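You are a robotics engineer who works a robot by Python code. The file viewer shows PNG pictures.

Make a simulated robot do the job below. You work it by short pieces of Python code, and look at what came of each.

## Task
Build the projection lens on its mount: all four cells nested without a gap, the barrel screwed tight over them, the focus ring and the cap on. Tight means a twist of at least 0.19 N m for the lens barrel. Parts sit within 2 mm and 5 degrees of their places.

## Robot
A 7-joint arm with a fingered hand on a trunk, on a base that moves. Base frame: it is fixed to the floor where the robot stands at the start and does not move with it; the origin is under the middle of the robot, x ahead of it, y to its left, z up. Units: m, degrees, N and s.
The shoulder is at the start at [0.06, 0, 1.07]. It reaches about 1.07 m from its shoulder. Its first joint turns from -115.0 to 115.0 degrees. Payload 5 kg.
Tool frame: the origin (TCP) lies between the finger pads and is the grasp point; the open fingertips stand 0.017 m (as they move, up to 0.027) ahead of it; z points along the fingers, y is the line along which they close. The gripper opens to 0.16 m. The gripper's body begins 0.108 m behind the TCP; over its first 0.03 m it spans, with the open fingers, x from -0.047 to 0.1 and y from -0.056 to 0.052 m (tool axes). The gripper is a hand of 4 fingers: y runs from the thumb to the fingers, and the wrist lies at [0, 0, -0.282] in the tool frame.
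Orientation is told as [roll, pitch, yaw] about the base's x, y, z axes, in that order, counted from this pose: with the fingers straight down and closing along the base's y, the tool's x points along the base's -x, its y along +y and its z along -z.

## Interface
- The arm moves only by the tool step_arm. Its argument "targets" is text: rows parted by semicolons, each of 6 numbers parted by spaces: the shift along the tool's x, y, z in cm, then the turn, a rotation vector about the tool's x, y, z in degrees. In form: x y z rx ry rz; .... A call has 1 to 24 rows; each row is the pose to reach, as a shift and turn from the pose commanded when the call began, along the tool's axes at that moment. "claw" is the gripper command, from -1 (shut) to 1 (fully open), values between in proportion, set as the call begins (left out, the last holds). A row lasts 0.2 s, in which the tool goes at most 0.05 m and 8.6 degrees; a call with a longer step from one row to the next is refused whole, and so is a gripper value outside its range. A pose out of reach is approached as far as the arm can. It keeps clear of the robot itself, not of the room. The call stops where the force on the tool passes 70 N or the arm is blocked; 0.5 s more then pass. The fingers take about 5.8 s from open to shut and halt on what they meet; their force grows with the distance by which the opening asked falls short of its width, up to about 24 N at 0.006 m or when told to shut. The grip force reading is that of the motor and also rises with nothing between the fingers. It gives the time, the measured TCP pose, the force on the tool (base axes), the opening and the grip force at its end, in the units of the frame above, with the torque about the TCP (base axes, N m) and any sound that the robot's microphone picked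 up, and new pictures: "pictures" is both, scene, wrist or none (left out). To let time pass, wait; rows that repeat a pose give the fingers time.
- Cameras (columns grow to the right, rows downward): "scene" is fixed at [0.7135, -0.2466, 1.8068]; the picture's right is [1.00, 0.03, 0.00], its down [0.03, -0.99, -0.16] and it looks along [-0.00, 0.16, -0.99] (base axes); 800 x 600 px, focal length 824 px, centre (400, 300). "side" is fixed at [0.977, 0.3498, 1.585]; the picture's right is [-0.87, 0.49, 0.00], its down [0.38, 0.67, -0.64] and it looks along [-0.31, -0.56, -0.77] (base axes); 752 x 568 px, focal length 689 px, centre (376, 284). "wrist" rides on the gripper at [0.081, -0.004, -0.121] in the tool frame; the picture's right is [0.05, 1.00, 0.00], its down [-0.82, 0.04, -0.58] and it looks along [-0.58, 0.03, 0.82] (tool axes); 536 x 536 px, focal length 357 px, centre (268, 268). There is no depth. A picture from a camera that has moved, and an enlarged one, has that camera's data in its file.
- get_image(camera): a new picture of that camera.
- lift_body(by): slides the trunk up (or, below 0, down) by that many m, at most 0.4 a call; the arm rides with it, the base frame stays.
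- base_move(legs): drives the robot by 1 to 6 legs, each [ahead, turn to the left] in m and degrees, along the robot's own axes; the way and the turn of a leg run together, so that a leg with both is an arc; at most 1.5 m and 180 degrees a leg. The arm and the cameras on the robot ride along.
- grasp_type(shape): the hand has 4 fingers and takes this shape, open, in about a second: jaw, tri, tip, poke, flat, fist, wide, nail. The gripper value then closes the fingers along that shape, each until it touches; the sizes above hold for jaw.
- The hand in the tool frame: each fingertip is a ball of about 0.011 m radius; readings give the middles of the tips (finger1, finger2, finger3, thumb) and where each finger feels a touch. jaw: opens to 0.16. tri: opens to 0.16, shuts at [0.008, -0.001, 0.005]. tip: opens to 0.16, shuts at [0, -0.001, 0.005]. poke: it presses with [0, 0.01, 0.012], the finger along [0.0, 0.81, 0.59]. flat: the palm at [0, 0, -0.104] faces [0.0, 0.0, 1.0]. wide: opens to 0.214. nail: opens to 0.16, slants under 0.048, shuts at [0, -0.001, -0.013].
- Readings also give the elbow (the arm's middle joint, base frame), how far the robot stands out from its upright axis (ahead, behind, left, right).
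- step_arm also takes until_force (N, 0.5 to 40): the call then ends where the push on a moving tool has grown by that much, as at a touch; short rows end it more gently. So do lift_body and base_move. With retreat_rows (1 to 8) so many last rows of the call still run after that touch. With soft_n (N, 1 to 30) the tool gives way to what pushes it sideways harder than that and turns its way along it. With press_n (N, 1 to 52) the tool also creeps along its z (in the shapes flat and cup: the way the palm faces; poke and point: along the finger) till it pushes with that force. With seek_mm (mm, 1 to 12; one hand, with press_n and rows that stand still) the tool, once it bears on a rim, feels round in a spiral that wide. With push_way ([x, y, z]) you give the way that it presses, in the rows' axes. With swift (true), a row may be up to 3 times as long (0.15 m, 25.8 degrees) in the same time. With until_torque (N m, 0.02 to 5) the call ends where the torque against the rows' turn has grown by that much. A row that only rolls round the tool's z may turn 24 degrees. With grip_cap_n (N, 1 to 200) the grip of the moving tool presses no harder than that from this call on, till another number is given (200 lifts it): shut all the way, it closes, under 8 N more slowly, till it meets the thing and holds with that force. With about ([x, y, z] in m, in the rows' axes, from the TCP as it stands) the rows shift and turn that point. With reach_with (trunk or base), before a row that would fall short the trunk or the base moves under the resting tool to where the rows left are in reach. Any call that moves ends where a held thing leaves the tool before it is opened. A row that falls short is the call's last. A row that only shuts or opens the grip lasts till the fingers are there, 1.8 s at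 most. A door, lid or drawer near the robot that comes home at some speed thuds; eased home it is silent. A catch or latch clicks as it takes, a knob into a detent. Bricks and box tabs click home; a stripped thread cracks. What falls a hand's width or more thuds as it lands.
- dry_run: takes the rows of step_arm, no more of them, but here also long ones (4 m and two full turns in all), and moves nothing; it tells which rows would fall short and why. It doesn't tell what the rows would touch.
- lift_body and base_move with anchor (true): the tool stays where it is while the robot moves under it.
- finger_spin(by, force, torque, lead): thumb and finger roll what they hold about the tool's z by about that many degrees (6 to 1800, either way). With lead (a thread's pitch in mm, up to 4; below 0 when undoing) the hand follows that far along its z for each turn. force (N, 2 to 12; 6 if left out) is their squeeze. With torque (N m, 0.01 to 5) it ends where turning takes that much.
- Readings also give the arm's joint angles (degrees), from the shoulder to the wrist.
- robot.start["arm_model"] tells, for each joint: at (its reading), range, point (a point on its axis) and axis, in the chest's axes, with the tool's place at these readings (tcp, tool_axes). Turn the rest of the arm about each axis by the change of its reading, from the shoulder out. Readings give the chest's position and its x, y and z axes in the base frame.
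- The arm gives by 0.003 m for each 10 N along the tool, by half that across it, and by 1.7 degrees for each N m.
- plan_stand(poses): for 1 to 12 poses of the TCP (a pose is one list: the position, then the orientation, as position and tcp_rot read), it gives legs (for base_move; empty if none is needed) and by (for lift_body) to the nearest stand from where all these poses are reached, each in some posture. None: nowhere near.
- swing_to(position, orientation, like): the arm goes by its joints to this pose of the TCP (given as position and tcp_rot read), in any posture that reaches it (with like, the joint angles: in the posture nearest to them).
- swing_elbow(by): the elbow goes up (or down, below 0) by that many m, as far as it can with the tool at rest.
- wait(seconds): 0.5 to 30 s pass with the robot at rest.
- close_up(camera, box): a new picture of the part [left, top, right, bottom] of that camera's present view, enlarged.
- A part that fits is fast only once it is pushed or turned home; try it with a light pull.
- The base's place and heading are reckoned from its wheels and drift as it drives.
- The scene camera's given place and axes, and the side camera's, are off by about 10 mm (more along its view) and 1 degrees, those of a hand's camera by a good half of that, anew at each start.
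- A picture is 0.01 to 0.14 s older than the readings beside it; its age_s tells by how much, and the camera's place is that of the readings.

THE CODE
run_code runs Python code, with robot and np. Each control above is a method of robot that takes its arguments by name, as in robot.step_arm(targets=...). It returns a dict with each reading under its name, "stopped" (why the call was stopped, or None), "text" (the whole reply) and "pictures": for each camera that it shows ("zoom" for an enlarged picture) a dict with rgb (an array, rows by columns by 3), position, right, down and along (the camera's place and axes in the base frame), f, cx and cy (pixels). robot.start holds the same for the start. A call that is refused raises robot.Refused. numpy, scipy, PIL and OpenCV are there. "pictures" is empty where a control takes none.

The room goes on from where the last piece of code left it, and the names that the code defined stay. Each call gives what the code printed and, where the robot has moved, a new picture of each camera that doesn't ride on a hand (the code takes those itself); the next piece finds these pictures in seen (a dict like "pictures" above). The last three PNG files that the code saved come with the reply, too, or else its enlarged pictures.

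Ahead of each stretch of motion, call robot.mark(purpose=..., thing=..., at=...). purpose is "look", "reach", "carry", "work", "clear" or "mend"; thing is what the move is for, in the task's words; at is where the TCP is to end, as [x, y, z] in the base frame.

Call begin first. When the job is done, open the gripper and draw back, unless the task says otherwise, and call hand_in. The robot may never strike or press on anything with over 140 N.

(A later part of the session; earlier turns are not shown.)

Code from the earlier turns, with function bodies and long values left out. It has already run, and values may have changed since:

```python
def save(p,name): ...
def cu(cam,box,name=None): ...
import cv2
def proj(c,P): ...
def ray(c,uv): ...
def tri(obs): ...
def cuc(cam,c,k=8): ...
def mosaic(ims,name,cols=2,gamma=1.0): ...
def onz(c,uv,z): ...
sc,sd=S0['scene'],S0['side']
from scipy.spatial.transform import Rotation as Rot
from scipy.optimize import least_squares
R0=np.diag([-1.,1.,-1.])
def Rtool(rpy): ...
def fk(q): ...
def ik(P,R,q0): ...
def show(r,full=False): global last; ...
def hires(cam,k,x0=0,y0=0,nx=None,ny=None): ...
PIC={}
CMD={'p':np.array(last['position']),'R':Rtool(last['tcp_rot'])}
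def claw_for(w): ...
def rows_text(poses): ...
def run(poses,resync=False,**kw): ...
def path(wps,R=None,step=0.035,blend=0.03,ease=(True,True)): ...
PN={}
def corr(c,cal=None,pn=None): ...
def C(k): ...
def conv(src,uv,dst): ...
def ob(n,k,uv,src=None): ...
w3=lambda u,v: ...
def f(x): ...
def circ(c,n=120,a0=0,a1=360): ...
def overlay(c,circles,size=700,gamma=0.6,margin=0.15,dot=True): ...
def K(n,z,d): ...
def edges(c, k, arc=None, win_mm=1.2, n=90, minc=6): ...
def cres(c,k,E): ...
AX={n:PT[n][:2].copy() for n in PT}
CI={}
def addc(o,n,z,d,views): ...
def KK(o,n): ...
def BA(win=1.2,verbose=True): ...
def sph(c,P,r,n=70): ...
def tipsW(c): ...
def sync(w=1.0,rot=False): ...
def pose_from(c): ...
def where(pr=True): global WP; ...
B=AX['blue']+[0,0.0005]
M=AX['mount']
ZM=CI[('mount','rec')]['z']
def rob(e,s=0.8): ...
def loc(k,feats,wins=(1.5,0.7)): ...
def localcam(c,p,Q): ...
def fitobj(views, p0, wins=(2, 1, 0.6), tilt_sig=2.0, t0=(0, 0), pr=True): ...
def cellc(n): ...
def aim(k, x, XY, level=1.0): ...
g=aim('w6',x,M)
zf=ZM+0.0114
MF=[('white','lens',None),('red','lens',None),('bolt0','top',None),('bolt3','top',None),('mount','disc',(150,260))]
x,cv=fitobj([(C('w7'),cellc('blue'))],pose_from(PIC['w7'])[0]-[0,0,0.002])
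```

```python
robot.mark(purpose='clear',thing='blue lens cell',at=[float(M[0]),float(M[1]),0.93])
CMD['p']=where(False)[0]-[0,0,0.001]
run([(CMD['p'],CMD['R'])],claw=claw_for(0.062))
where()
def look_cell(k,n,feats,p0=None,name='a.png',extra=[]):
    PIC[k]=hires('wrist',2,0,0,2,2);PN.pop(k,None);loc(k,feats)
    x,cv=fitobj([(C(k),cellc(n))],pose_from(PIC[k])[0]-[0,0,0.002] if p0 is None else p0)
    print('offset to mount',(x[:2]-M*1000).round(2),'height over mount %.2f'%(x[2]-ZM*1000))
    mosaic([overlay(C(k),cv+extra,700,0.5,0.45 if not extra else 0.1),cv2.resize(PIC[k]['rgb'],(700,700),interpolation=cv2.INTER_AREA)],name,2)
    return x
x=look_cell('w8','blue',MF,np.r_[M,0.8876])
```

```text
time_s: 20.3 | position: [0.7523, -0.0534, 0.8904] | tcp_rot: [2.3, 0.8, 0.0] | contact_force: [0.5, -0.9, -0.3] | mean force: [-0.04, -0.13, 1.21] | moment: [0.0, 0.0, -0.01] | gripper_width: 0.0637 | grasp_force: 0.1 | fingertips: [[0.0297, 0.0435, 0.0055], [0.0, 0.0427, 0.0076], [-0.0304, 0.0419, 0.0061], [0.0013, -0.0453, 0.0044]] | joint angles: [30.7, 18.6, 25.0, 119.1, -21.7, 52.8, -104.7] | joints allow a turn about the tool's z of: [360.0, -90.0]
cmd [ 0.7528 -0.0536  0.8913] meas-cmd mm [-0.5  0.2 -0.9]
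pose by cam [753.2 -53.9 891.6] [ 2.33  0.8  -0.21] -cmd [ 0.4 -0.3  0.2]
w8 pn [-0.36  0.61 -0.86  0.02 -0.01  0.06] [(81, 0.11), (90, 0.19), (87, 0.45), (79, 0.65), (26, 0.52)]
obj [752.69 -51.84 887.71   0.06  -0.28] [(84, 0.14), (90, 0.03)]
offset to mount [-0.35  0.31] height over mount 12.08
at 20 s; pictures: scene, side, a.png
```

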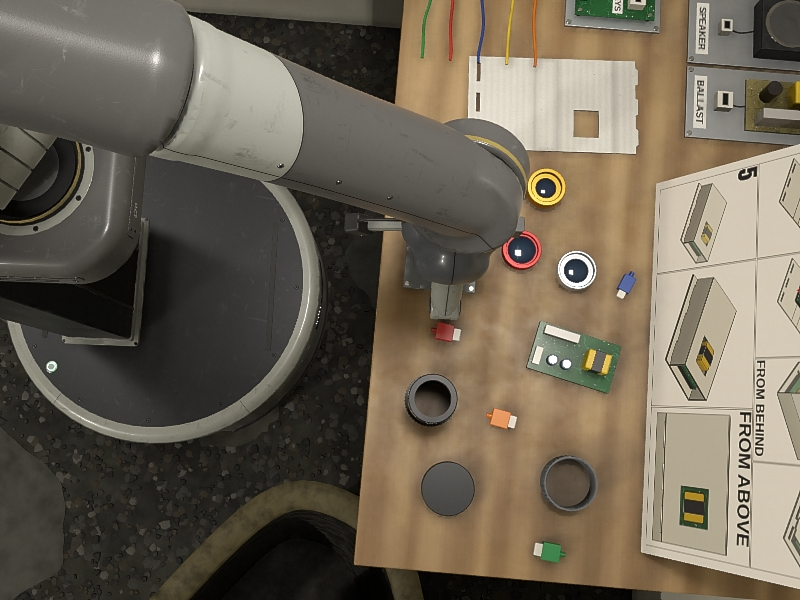

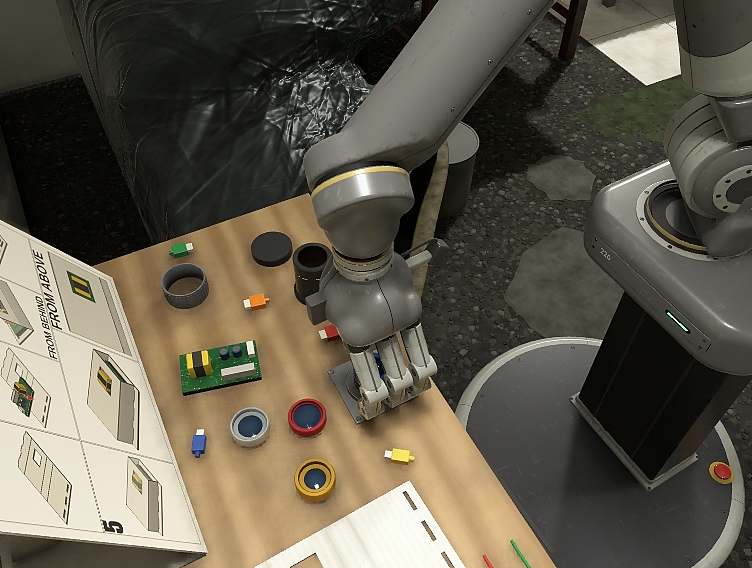

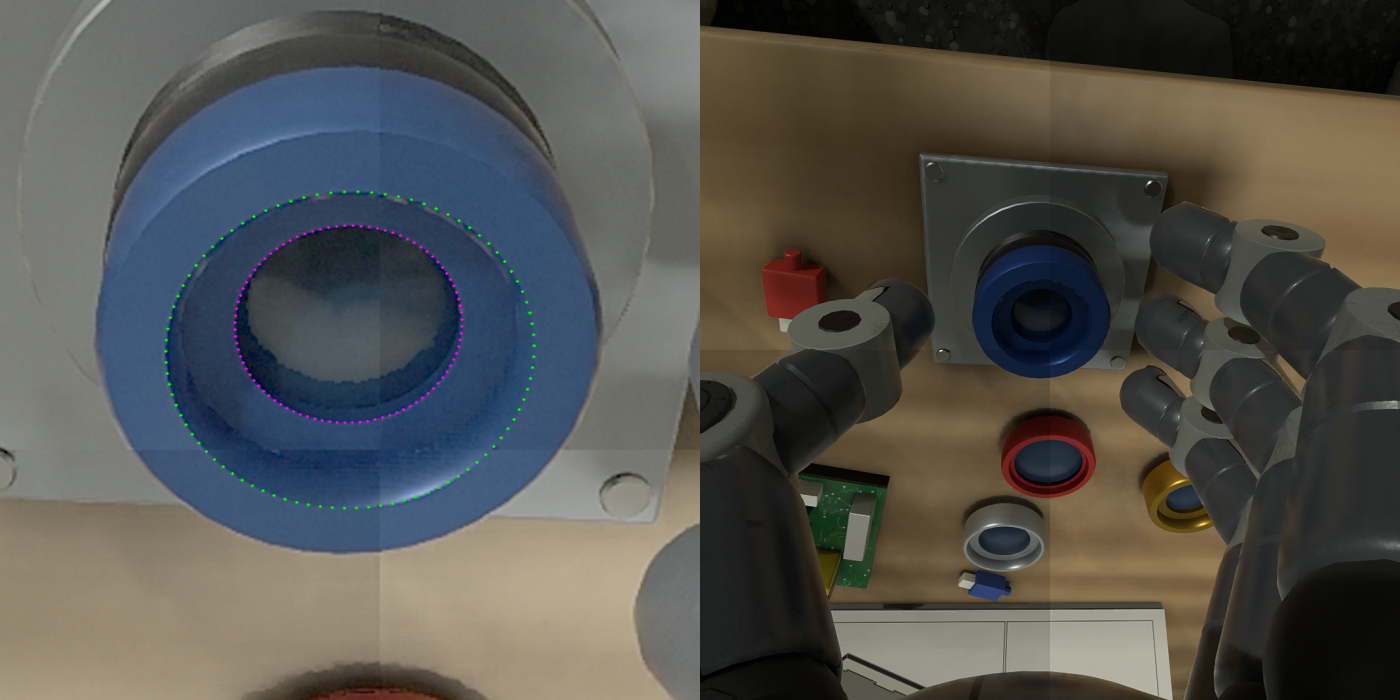

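```python
scn=dict(sc);scn['cam']='scene';scn=corr(scn)
print('sheet',onz(scn,(468,149),0.851),onz(scn,(637,154),0.851))
print('pcb',onz(scn,(541,321),0.857),onz(scn,(621,346),0.857))
print('blue plug',onz(scn,(617,296),0.857),onz(scn,(625,274),0.857))
print({n:AX[n].round(4) for n in ('yellow','white','red')},{n:round(CI[(n,'rec')]['z'],4) for n in ('yellow','white','red')})
def foot(xy,yaw,w,z=0.862):
    R=Rtool([0,0,yaw]);out=[]
    for t,r in [([.03,w/2+.0097,0],.0105),([0,w/2+.0097,0],.0105),([-.03,w/2+.0097,0],.0105),([0,-w/2-.012,0],.012),([0,-w/2-.017,0],.012)]:
        p=R@t;out.append(np.r_[xy+p[:2],z,r])
    return out
mosaic([overlay(C('sc'),foot(AX['yellow'],5,.056),520,0.8,.3),overlay(C('sc'),foot(AX['white'],0,.056),520,0.8,.3),overlay(C('sc'),foot(AX['red'],0,.056),520,0.8,.3)],'a.png',3)
```

```text
sheet [0.77977921 0.07755528 0.851     ] [0.9798889  0.08013442 0.851     ]
pcb [ 0.86874245 -0.12490361  0.857     ] [ 0.95994086 -0.14955648  0.857     ]
blue plug [ 0.95521668 -0.09226913  0.857     ] [ 0.96432664 -0.06623516  0.857     ]
{'yellow': array([0.8705, 0.0296]), 'white': array([ 0.907 , -0.0659]), 'red': array([ 0.8441, -0.0446])} {'yellow': np.float64(0.8698), 'white': np.float64(0.868), 'red': np.float64(0.8668)}
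at 20 s; pictures: a.png
```

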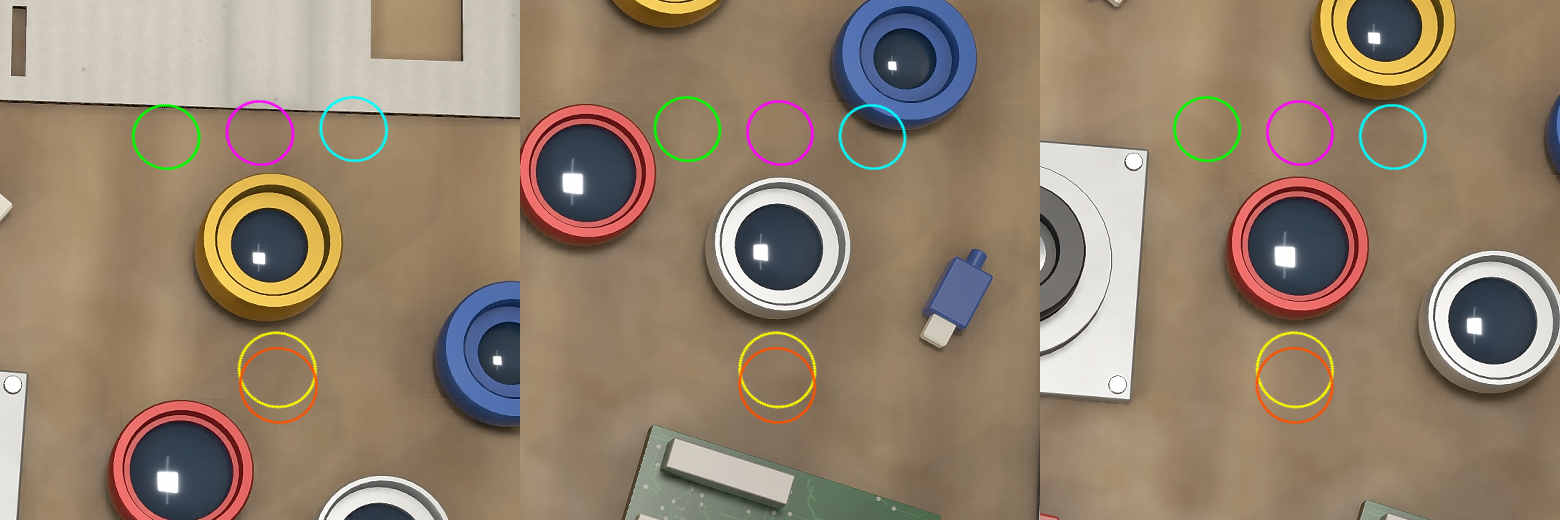

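```python
CMD['p']=where(False)[0]
Y=AX['yellow'];RY=Rtool([2,0.3,4])
robot.mark(purpose='reach',thing='yellow lens cell',at=[float(Y[0]),float(Y[1]),0.8695])
run(path([[M[0],M[1]-.001,0.928],[Y[0],Y[1]+.002,0.928],[Y[0],Y[1]+.002,0.895]],RY,step=0.03,blend=0.02),claw=claw_for(0.057))
where()
x=look_cell('w9','yellow',[('red','lens',None)],KK('yellow','rec')[:3])
mosaic([cuc('side',(372,370),10)],'b.png',1,0.6)
```

```text
time_s: 22.5 | position: [0.8693, 0.0305, 0.895] | tcp_rot: [3.9, 1.0, 3.6] | contact_force: [0.7, -0.3, 0.0] | moment: [0.01, -0.04, 0.01] | gripper_width: 0.0568 | grasp_force: 0.1 | fingertips: [[0.03, 0.0377, 0.0059], [0.0, 0.039, 0.0072], [-0.0298, 0.0394, 0.0059], [-0.0002, -0.0413, 0.0041]] | joint angles: [18.5, 32.7, 25.6, 97.1, -29.1, 63.8, -99.9] | joints allow a turn about the tool's z of: [360.0, -90.0]
cmd [0.8705 0.0316 0.895 ] meas-cmd mm [-1.2 -1.1  0. ]
pose by cam [869.   32.1 896.1] [4.06 1.   3.63] -cmd [-1.5  0.5  1.1]
w9 pn [ 0.02 -1.08  0.1  -0.01  0.01  0.01] [(90, 0.08)]
obj [870.46  29.7  870.15   0.3   -0.17] [(86, 0.23), (90, 0.05)]
offset to mount [117.42  81.85] height over mount -5.48
at 22 s; pictures: scene, side, a.png, b.png
```

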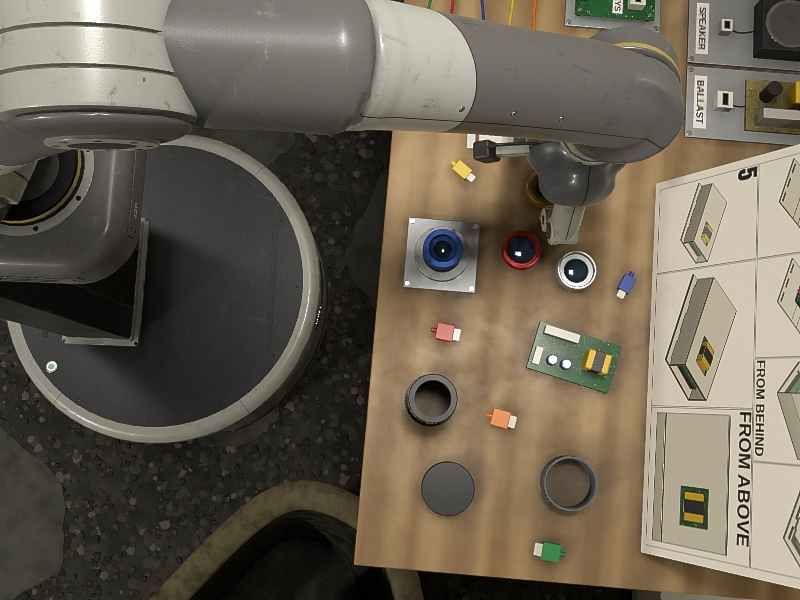

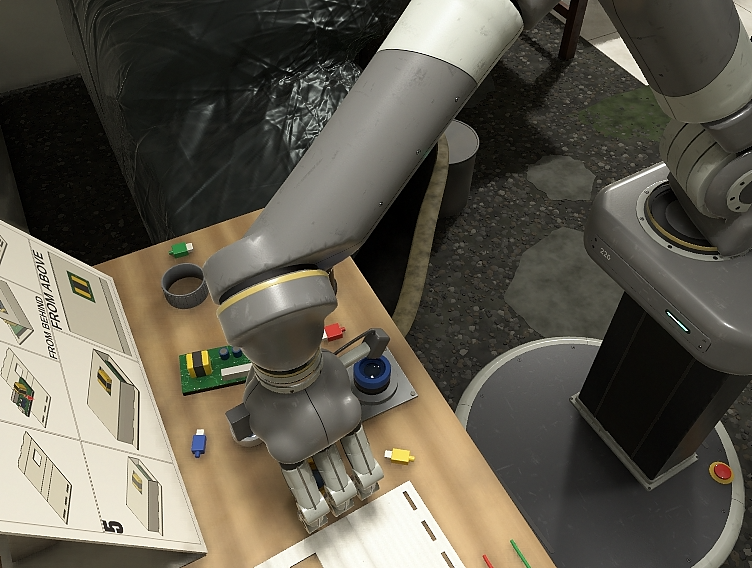

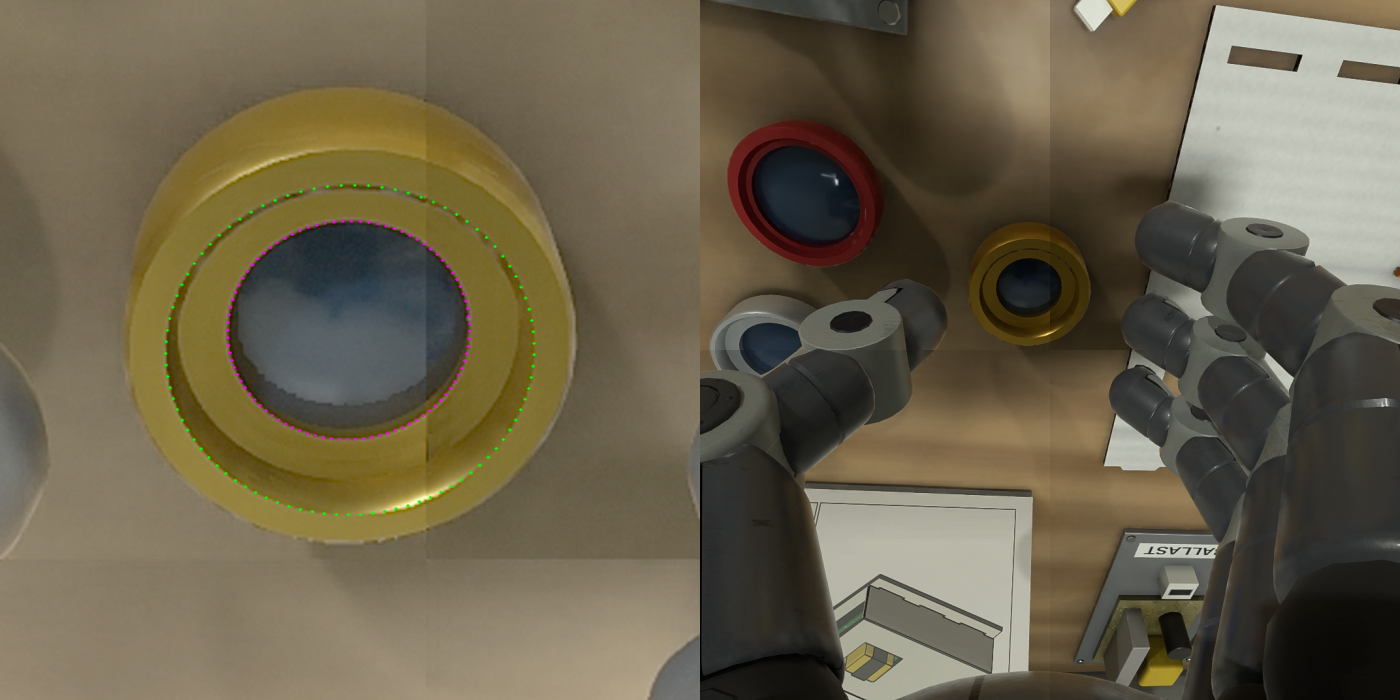

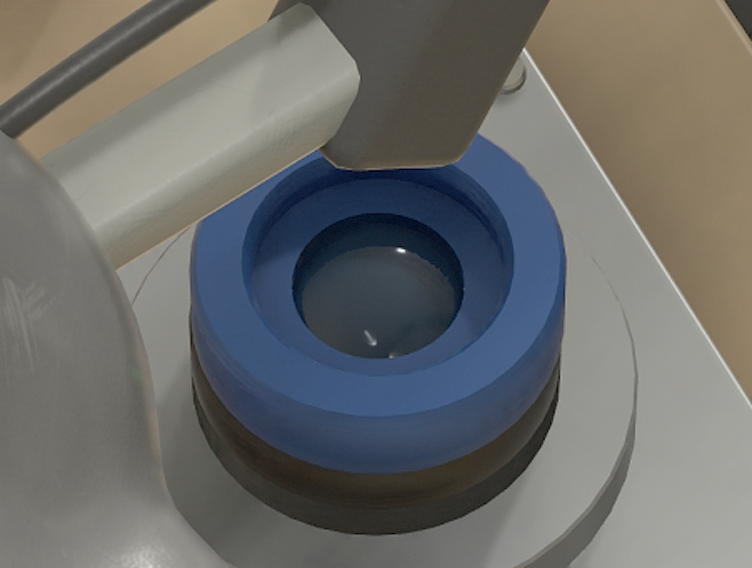

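```python
def run(poses,**kw):
    r=robot.step_arm(targets=rows_text(poses),**kw);show(r)
    CMD['p']=np.array(poses[-1][0],float);CMD['R']=poses[-1][1]
    p,R=where()
    if r['stopped']: CMD['p'],CMD['R']=p,R
    return r
def sync_pic(k):
    p,R=pose_from(PIC[k]);pn=PN.get(k,np.zeros(6));CMD['p']=p+pn[:3]/1000;CMD['R']=Rot.from_rotvec(pn[3:],degrees=True).as_matrix()@R
sync_pic('w9')
G=np.r_[x[:2]/1000+[0,0.0004],0.8692];RY=Rtool([2,0.3,3.6])
r=run([(np.r_[G[:2],z],RY) for z in (0.890,0.882,0.875,0.871,G[2])])
if abs(r['contact_force'][2])<4:
    run([(G,RY)],claw=-1,grip_cap_n=12)
    x=look_cell('w10','yellow',[('red','lens',None)],KK('yellow','rec')[:3])
```

```text
time_s: 23.9 | position: [0.8707, 0.0304, 0.8691] | tcp_rot: [2.0, 0.3, 3.6] | contact_force: [0.8, 0.7, 2.4] | moment: [-0.1, -0.01, -0.01] | gripper_width: 0.0568 | grasp_force: 0.1 | fingertips: [[0.03, 0.0377, 0.0059], [0.0, 0.039, 0.0072], [-0.0298, 0.0394, 0.0059], [-0.0007, -0.0404, 0.0038]] | touch: [-, -, -, [-0.0058, -0.0447, 0.0179]] | joint angles: [16.6, 34.4, 24.2, 98.2, -30.7, 59.8, -96.2] | joints allow a turn about the tool's z of: [360.0, -90.0]
pose by cam [871.2  30.2 870.1] [2.09 0.37 3.58] -cmd [0.8 0.1 0.9]
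time_s: 26.8 | position: [0.8697, 0.03, 0.8689] | tcp_rot: [2.0, 0.3, 3.6] | contact_force: [-0.6, -0.6, 0.5] | mean force: [-0.11, -0.55, 2.66] | moment: [-0.07, -0.03, 0.01] | gripper_width: 0.0283 | grasp_force: 8.2 | fingertips: [[0.0302, 0.0065, 0.0048], [-0.0006, 0.031, 0.0068], [-0.03, 0.0069, 0.005], [-0.0004, -0.0323, 0.0022]] | touch: [[0.022, 0.005, 0.0048], [0.0001, 0.0216, 0.0064], [-0.0221, 0.0047, 0.0053], [-0.0004, -0.0248, 0.007]] | joint angles: [16.6, 34.4, 24.1, 98.3, -30.7, 59.7, -96.1] | joints allow a turn about the tool's z of: [360.0, -90.0]
pose by cam [871.2  30.1 869. ] [1.97 0.47 3.58] -cmd [ 0.8  0.  -0.2]
w10 pn [-0.58 -0.61  0.07 -0.    0.   -0.01] [(90, 0.12)]
obj [871.21  28.67 869.96  -0.34   0.09] [(88, 0.25), (90, 0.13)]
offset to mount [118.17  80.82] height over mount -5.67
at 27 s; pictures: scene, side, a.png
```

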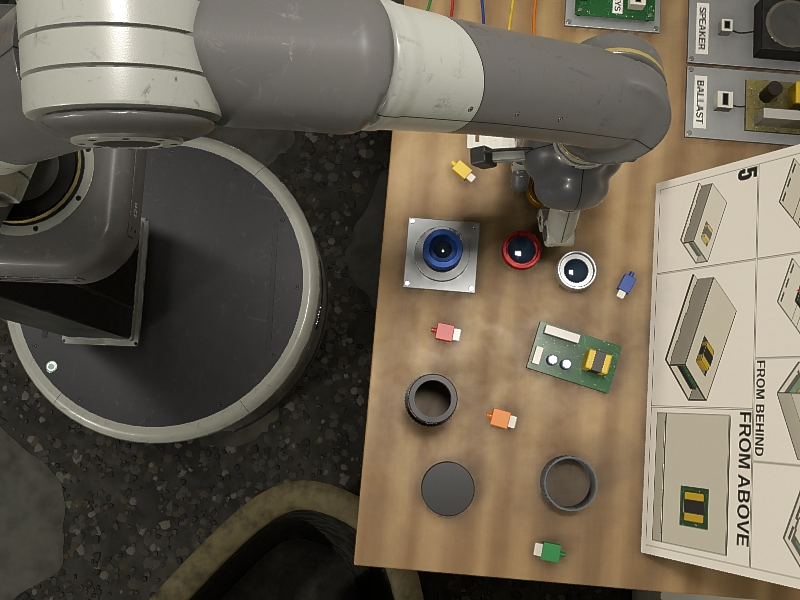

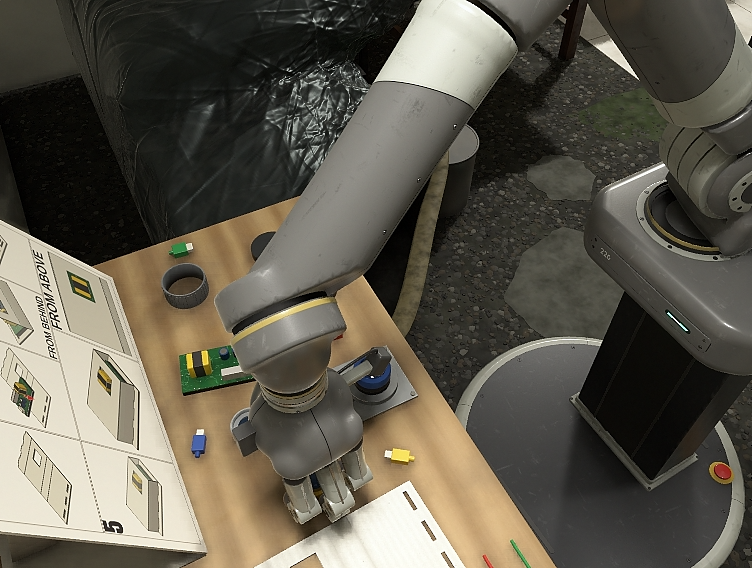

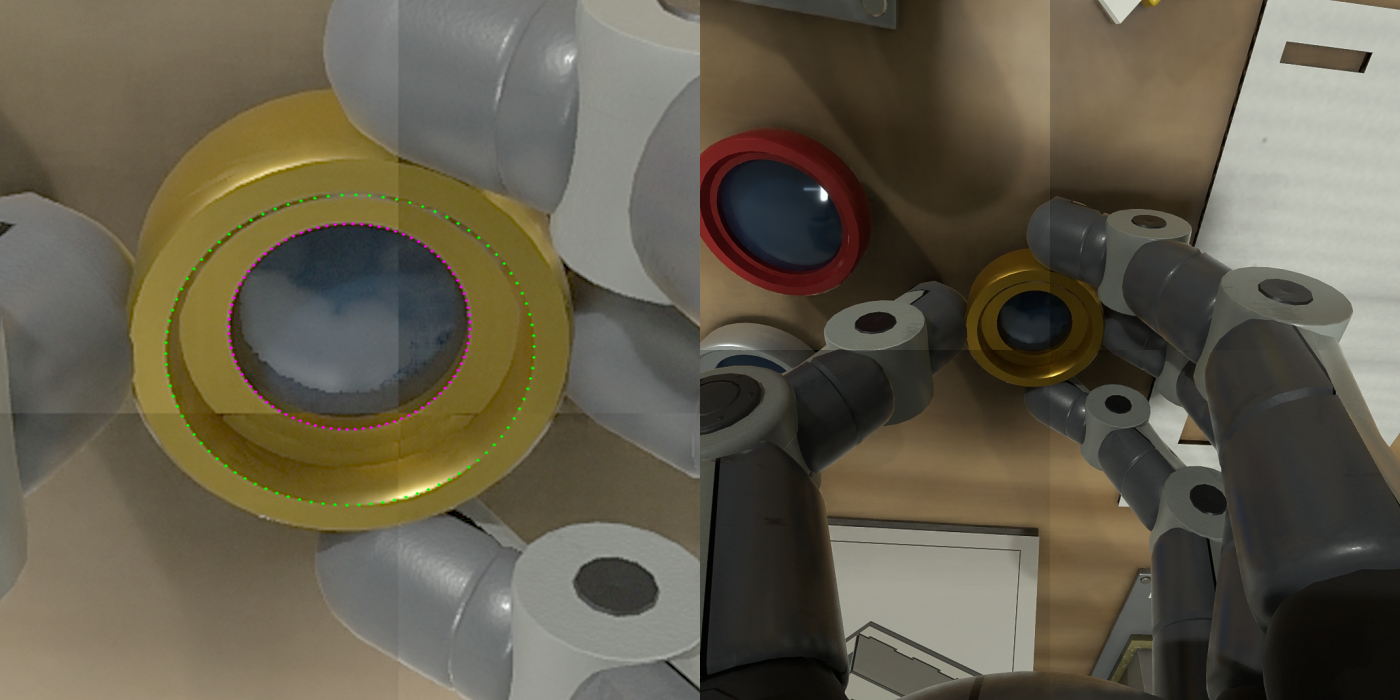

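```python
sync_pic('w10')
off=CMD['p']-x[:3]/1000
robot.mark(purpose='carry',thing='yellow lens cell',at=[float(M[0]),float(M[1]),0.902])
T=M+off[:2]+[-0.001,-0.001]
run(path([[*CMD['p'][:2],0.94],[*T,0.945],[*T,0.920]],None,step=0.03,blend=0.025))
x=look_cell('w11','yellow',MF,pose_from(WP)[0]-off)
```

```text
time_s: 29.3 | position: [0.7525, -0.0516, 0.9201] | tcp_rot: [2.1, 0.4, 3.6] | contact_force: [0.6, -0.7, -1.0] | moment: [0.0, -0.01, -0.04] | gripper_width: 0.0251 | grasp_force: 11.7 | fingertips: [[0.0304, 0.0057, 0.006], [0.0, 0.0308, 0.0076], [-0.0296, 0.0073, 0.0053], [-0.0004, -0.0328, 0.0038]] | touch: [[0.0214, 0.0051, 0.0056], [-0.0006, 0.0228, 0.0065], [-0.0218, 0.0052, 0.0061], [-0.0001, -0.0222, 0.0037]] | joint angles: [31.0, 15.3, 25.3, 118.1, -21.1, 57.2, -111.1] | joints allow a turn about the tool's z of: [300.0, -90.0]
pose by cam [752.4 -51.5 920.5] [2.28 0.43 3.55] -cmd [0.9 0.8 0.5]
w11 pn [-0.16 -1.19 -0.69 -0.01 -0.02  0.02] [(90, 0.18), (58, 0.12), (90, 0.18), (72, 0.41), (27, 0.69)]
obj [752.92 -53.18 919.81  -0.41   0.58] [(84, 0.15), (89, 0.17)]
offset to mount [-0.12 -1.03] height over mount 44.19
at 29 s; pictures: scene, side, a.png
```

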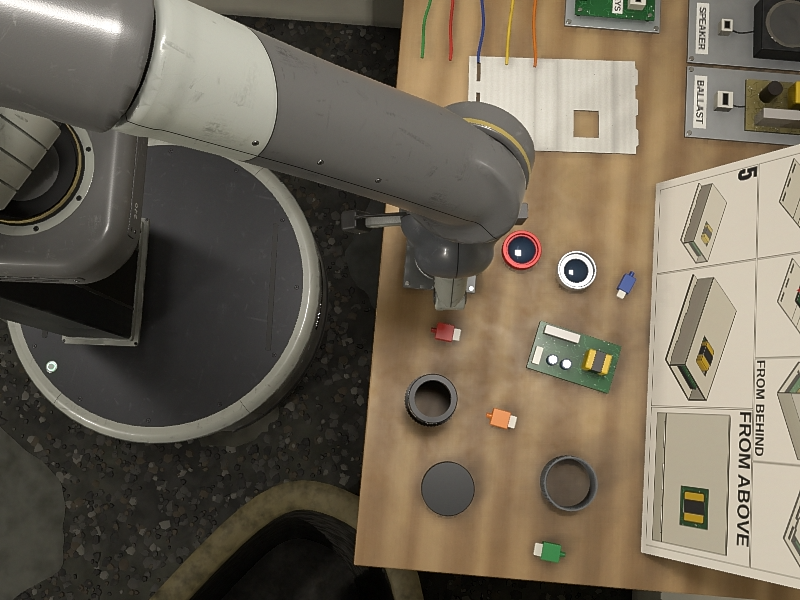

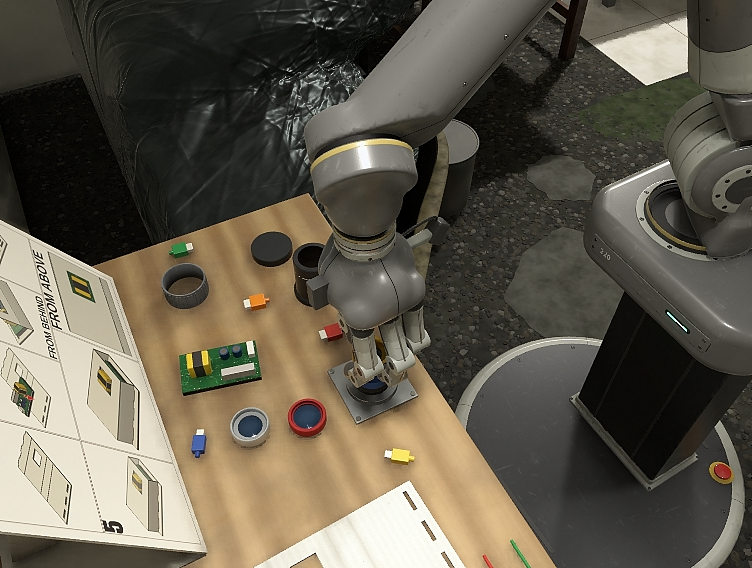

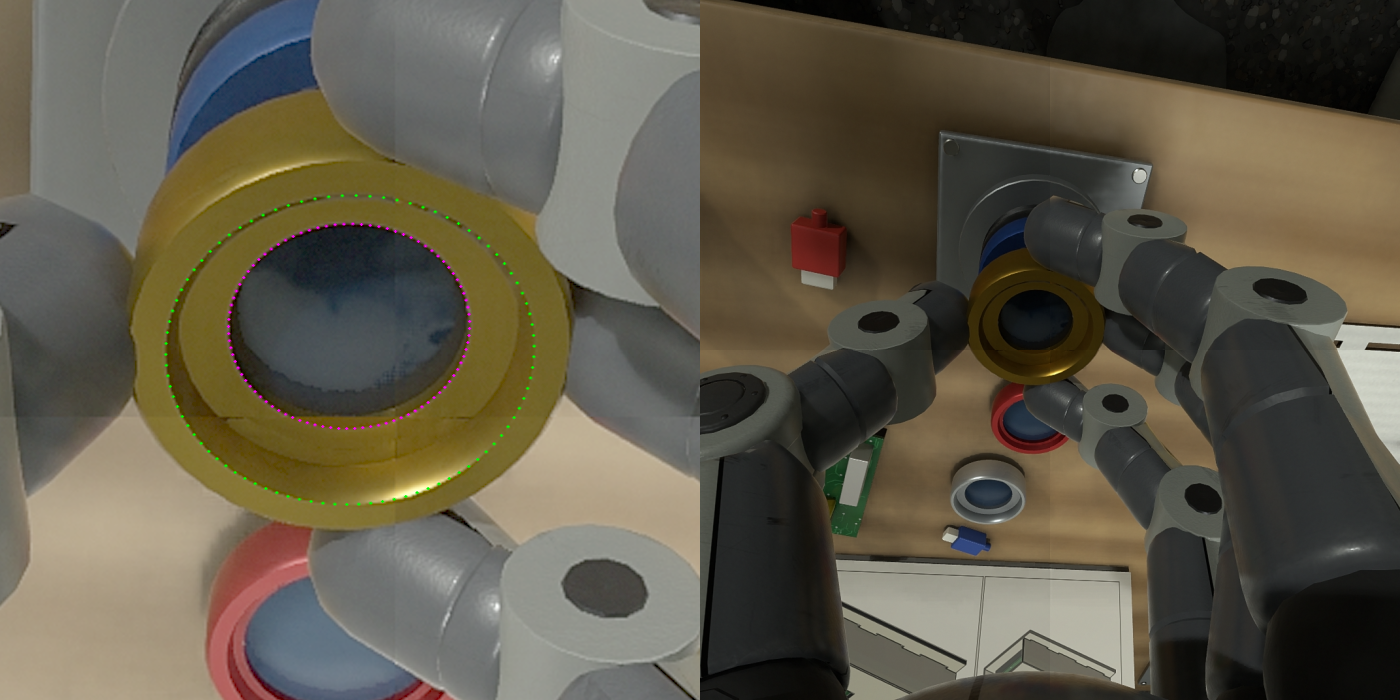

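```python
sync_pic('w11')
g=aim('w11',x,M+[-0.0002,0.0002],0.7)
zf=0.9027
run([g(zf+d/1000) for d in (14,10.5,8,6,4.5,3,2,1,0,-1,-2,-3)],until_force=4)
x=look_cell('w12','yellow',MF,np.r_[M,zf])
if abs(x[2]/1000-zf)<0.001 and np.hypot(x[3],x[4])<1.5:
    robot.mark(purpose='clear',thing='yellow lens cell',at=[float(M[0]),float(M[1]),0.94])
    run([(CMD['p'],CMD['R'])],claw=claw_for(0.057))
    x=look_cell('w13','yellow',MF,np.r_[M,zf],'b.png')
```

```text
time_s: 32.0 | position: [0.753, -0.0509, 0.9028] | tcp_rot: [2.2, 0.0, 3.6] | contact_force: [-0.9, 0.0, 0.6] | moment: [0.0, 0.04, 0.02] | gripper_width: 0.0252 | grasp_force: 12.1 | fingertips: [[0.03, 0.0069, 0.0057], [-0.0003, 0.0307, 0.0061], [-0.0296, 0.0073, 0.0053], [-0.0004, -0.0328, 0.0038]] | touch: [[0.0221, 0.0049, 0.0057], [-0.0003, 0.0227, 0.0062], [-0.0217, 0.0045, 0.006], [0.0, -0.0224, 0.0035]] | joint angles: [30.5, 16.9, 24.9, 119.2, -21.0, 53.6, -109.1] | joints allow a turn about the tool's z of: [300.0, -90.0] | stopped in row 11: the force on the tool changed by as much as was asked; the commanded pose now lies on the row's line, as far along as the tool got
pose by cam [753.9 -51.4 902.1] [2.21 0.01 3.53] -cmd [1.7 0.1 2.5]
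w12 pn [-0.83  0.38  0.21  0.03 -0.05  0.05] [(77, 0.19), (78, 0.09), (90, 0.17), (80, 0.65), (26, 0.92)]
obj [753.66 -51.57 902.84   0.19   0.37] [(87, 0.35), (89, 0.13)]
offset to mount [0.62 0.58] height over mount 27.21
time_s: 33.5 | position: [0.7531, -0.0508, 0.903] | tcp_rot: [2.2, -0.1, 3.6] | contact_force: [-0.4, -0.2, 0.2] | mean force: [-0.42, -0.12, -0.16] | moment: [0.01, 0.0, 0.04] | gripper_width: 0.0583 | grasp_force: 0.1 | fingertips: [[0.0293, 0.039, 0.0065], [-0.0007, 0.0389, 0.0058], [-0.0295, 0.0383, 0.0069], [0.0, -0.042, 0.004]] | joint angles: [30.5, 16.8, 24.9, 119.2, -21.0, 53.6, -109.1] | joints allow a turn about the tool's z of: [300.0, -90.0]
pose by cam [753.9 -51.4 902.4] [ 2.19 -0.03  3.54] -cmd [ 0.1 -0.   0.3]
w13 pn [-0.85  0.51  0.32  0.02 -0.03  0.06] [(78, 0.14), (90, 0.14), (81, 0.51), (72, 0.51), (27, 0.61)]
obj [753.49 -51.51 902.92   0.16   0.13] [(86, 0.15), (89, 0.12)]
offset to mount [0.45 0.64] height over mount 27.29
at 33 s; pictures: scene, side, a.png, b.png
```

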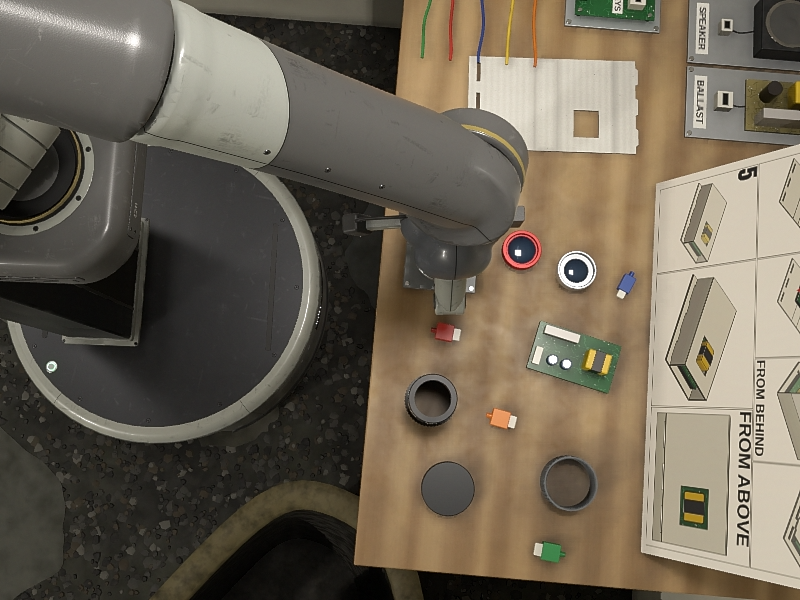

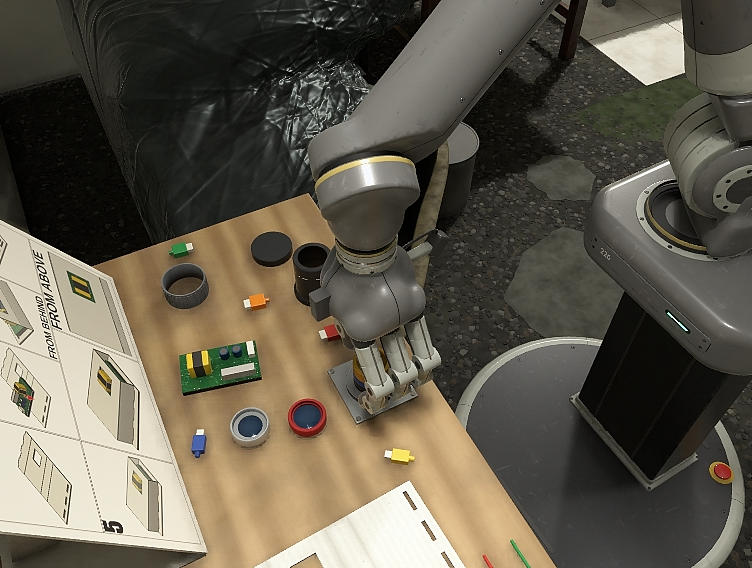

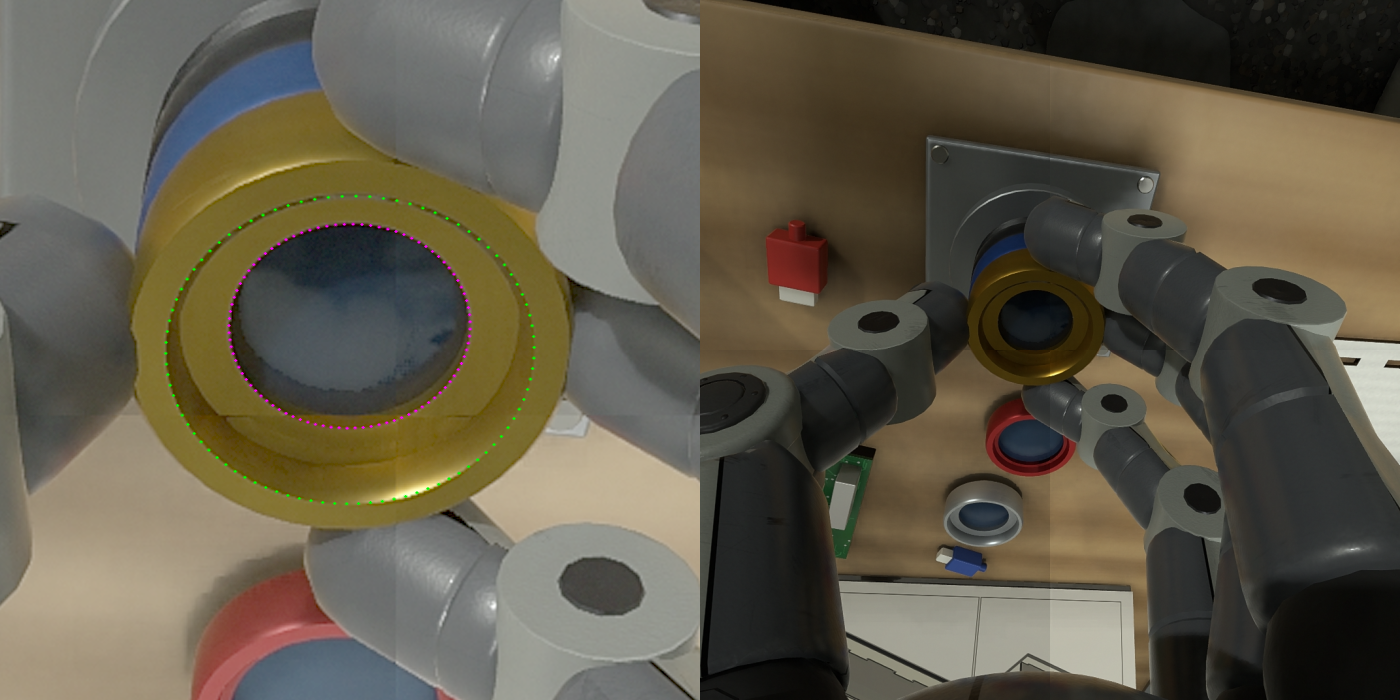

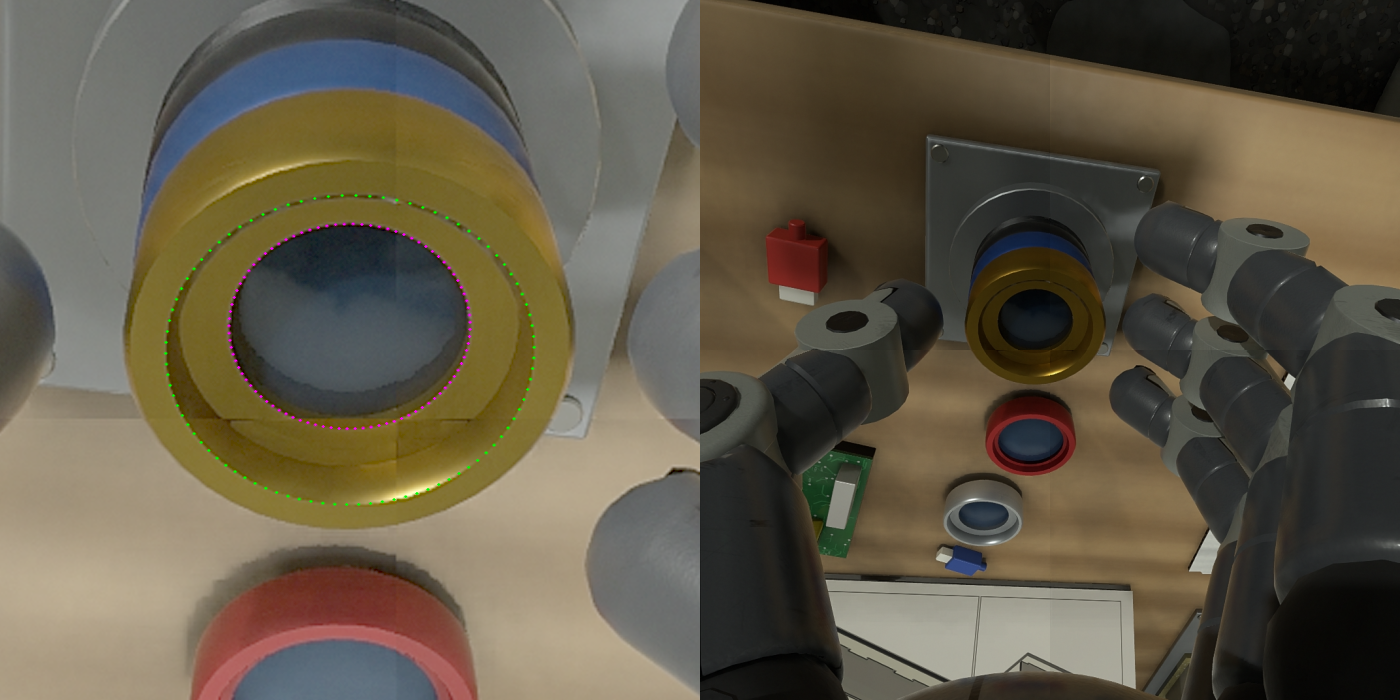

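```python
sync_pic('w13')
Wc=AX['white'];RW=Rtool([1.0,0,-27])
robot.mark(purpose='reach',thing='white lens cell',at=[float(Wc[0]),float(Wc[1]),0.869])
run(path([[*CMD['p'][:2],0.942],[Wc[0],Wc[1]+.002,0.935],[Wc[0],Wc[1]+.002,0.895]],RW,step=0.03,blend=0.02))
x=look_cell('w14','white',[('red','lens',None),('white','lens',None)],KK('white','rec')[:3],extra=foot(Wc,-27,.058)+foot(Wc,-27,-.012)[:3:2])
mosaic([cuc('side',(372,366),10)],'b.png',1,0.6)
```

```text
time_s: 36.0 | position: [0.906, -0.0635, 0.8942] | tcp_rot: [1.1, 0.1, -26.7] | contact_force: [-0.8, 0.0, -0.2] | moment: [-0.01, 0.04, -0.01] | gripper_width: 0.0583 | grasp_force: 0.2 | fingertips: [[0.0293, 0.039, 0.0065], [0.0, 0.0391, 0.0063], [-0.0295, 0.0383, 0.0069], [0.0, -0.042, 0.004]] | joint angles: [18.8, 35.6, 16.5, 89.8, -27.9, 65.5, -80.2] | joints allow a turn about the tool's z of: [360.0, -110.0]
pose by cam [906.8 -62.8 894.8] [  1.13   0.18 -26.78] -cmd [-0.2  1.1 -0.2]
w14 pn [-0.65 -0.03  0.55 -0.01 -0.01  0.01] [(90, 0.15), (85, 0.15)]
obj [907.03 -65.92 867.71  -0.33  -0.15] [(90, 0.24), (85, 0.11)]
offset to mount [153.99 -13.77] height over mount -7.92
at 36 s; pictures: scene, side, a.png, b.png
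```

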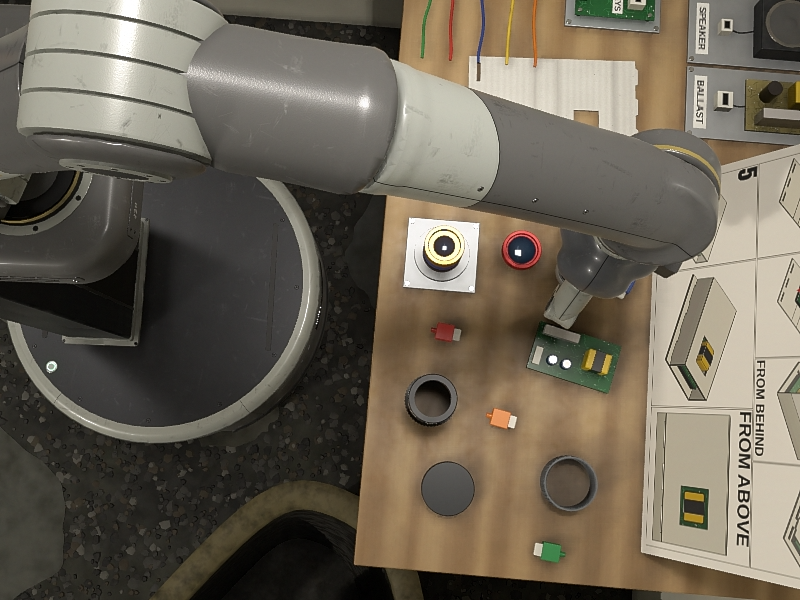

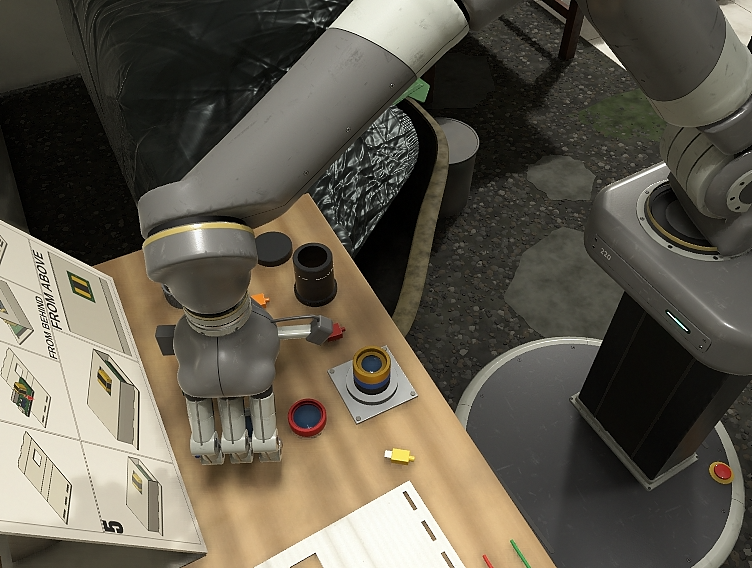

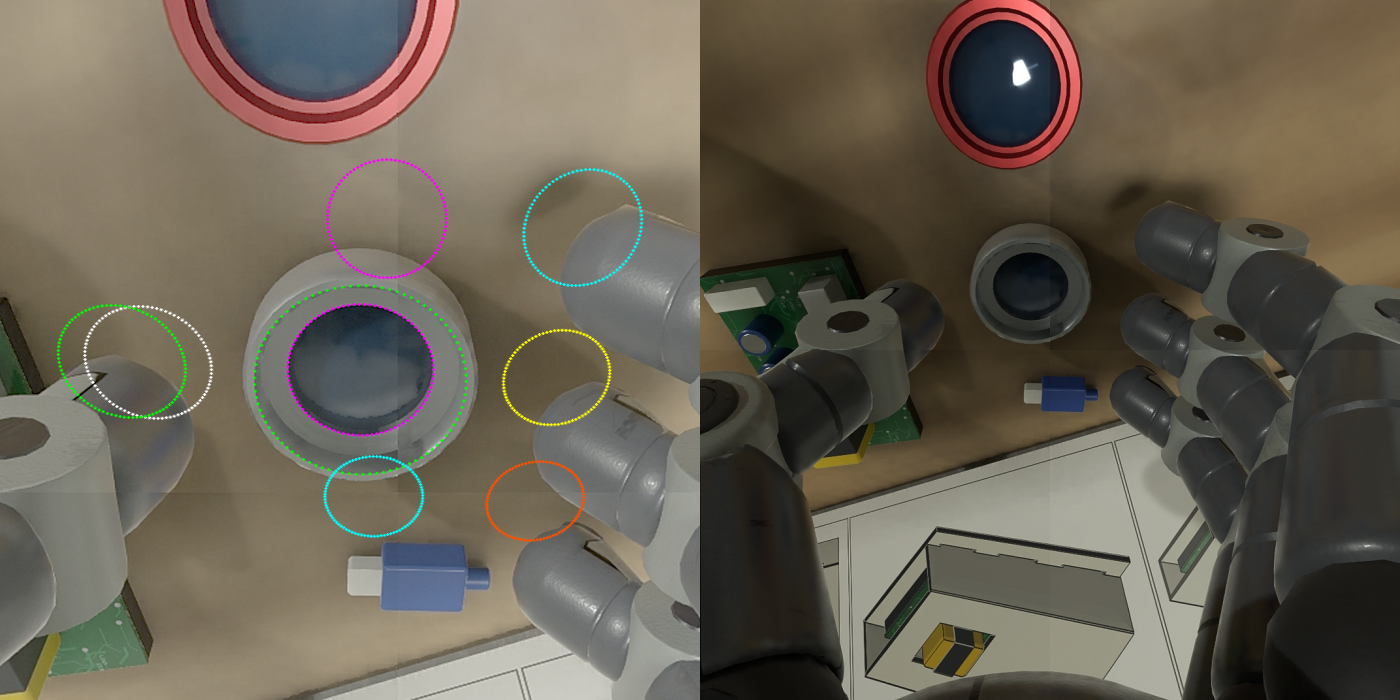

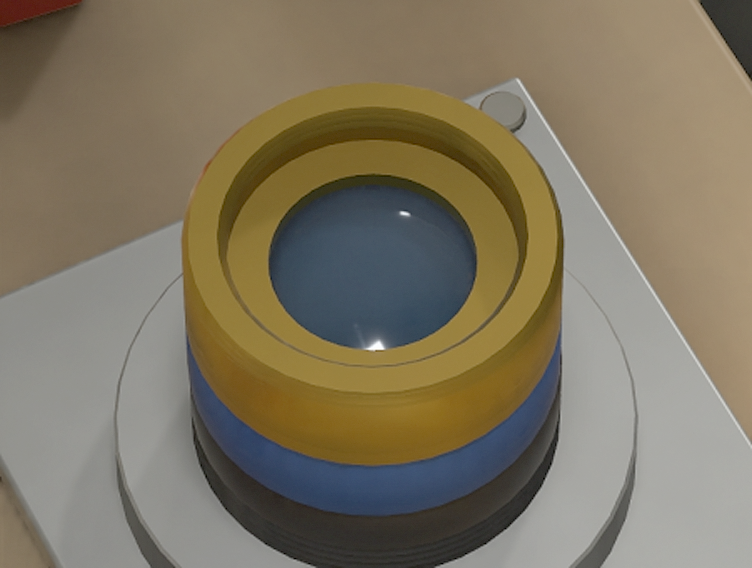

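```python
sync_pic('w14')
G=np.r_[x[:2]/1000,0.8690]+RW@np.array([0.0002,0.0005,0])*[1,1,0]
r=run([(np.r_[G[:2],z],RW) for z in (0.890,0.882,0.875,0.871,G[2])])
if abs(r['contact_force'][2])<5:
    run([(G,RW)],claw=-1,grip_cap_n=12)
    x=look_cell('w15','white',[('red','lens',None)],KK('white','rec')[:3])
```

```text
time_s: 37.3 | position: [0.9077, -0.065, 0.869] | tcp_rot: [1.2, 0.0, -27.3] | contact_force: [-1.1, -0.4, 1.7] | moment: [-0.08, 0.0, -0.02] | gripper_width: 0.0583 | grasp_force: 0.0 | fingertips: [[0.0293, 0.039, 0.0065], [0.0, 0.0391, 0.0063], [-0.0295, 0.0383, 0.0069], [0.0, -0.042, 0.004]] | touch: [-, -, -, [-0.0019, -0.047, 0.0181]] | joint angles: [18.6, 37.8, 15.9, 90.3, -27.6, 62.3, -78.6] | joints allow a turn about the tool's z of: [350.0, -110.0]
pose by cam [907.9 -64.3 869.3] [  1.15   0.16 -27.31] -cmd [0.9 1.  0.3]
time_s: 40.2 | position: [0.9077, -0.065, 0.8687] | tcp_rot: [1.2, 0.0, -27.3] | contact_force: [0.4, -0.2, 1.5] | mean force: [-0.28, -0.45, 2.27] | moment: [-0.05, -0.02, -0.01] | gripper_width: 0.0278 | grasp_force: 11.6 | fingertips: [[0.0294, 0.0085, 0.0052], [0.0001, 0.0297, 0.0054], [-0.0298, 0.0057, 0.0042], [0.0008, -0.0332, 0.0043]] | touch: [[0.0218, 0.0076, 0.0063], [0.0006, 0.0217, 0.0068], -, [0.0003, -0.0249, 0.0073]] | joint angles: [18.5, 37.8, 15.9, 90.3, -27.7, 62.3, -78.6] | joints allow a turn about the tool's z of: [350.0, -110.0]
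pose by cam [908.  -64.3 869.1] [  1.14   0.15 -27.27] -cmd [0.9 1.1 0.1]
w15 pn [ 0.12 -1.36 -0.07 -0.   -0.    0.03] [(85, 0.11)]
obj [906.86 -67.04 868.03  -0.04   0.03] [(79, 0.21), (81, 0.17)]
offset to mount [153.82 -14.89] height over mount -7.60
at 40 s; pictures: scene, side, a.png
```

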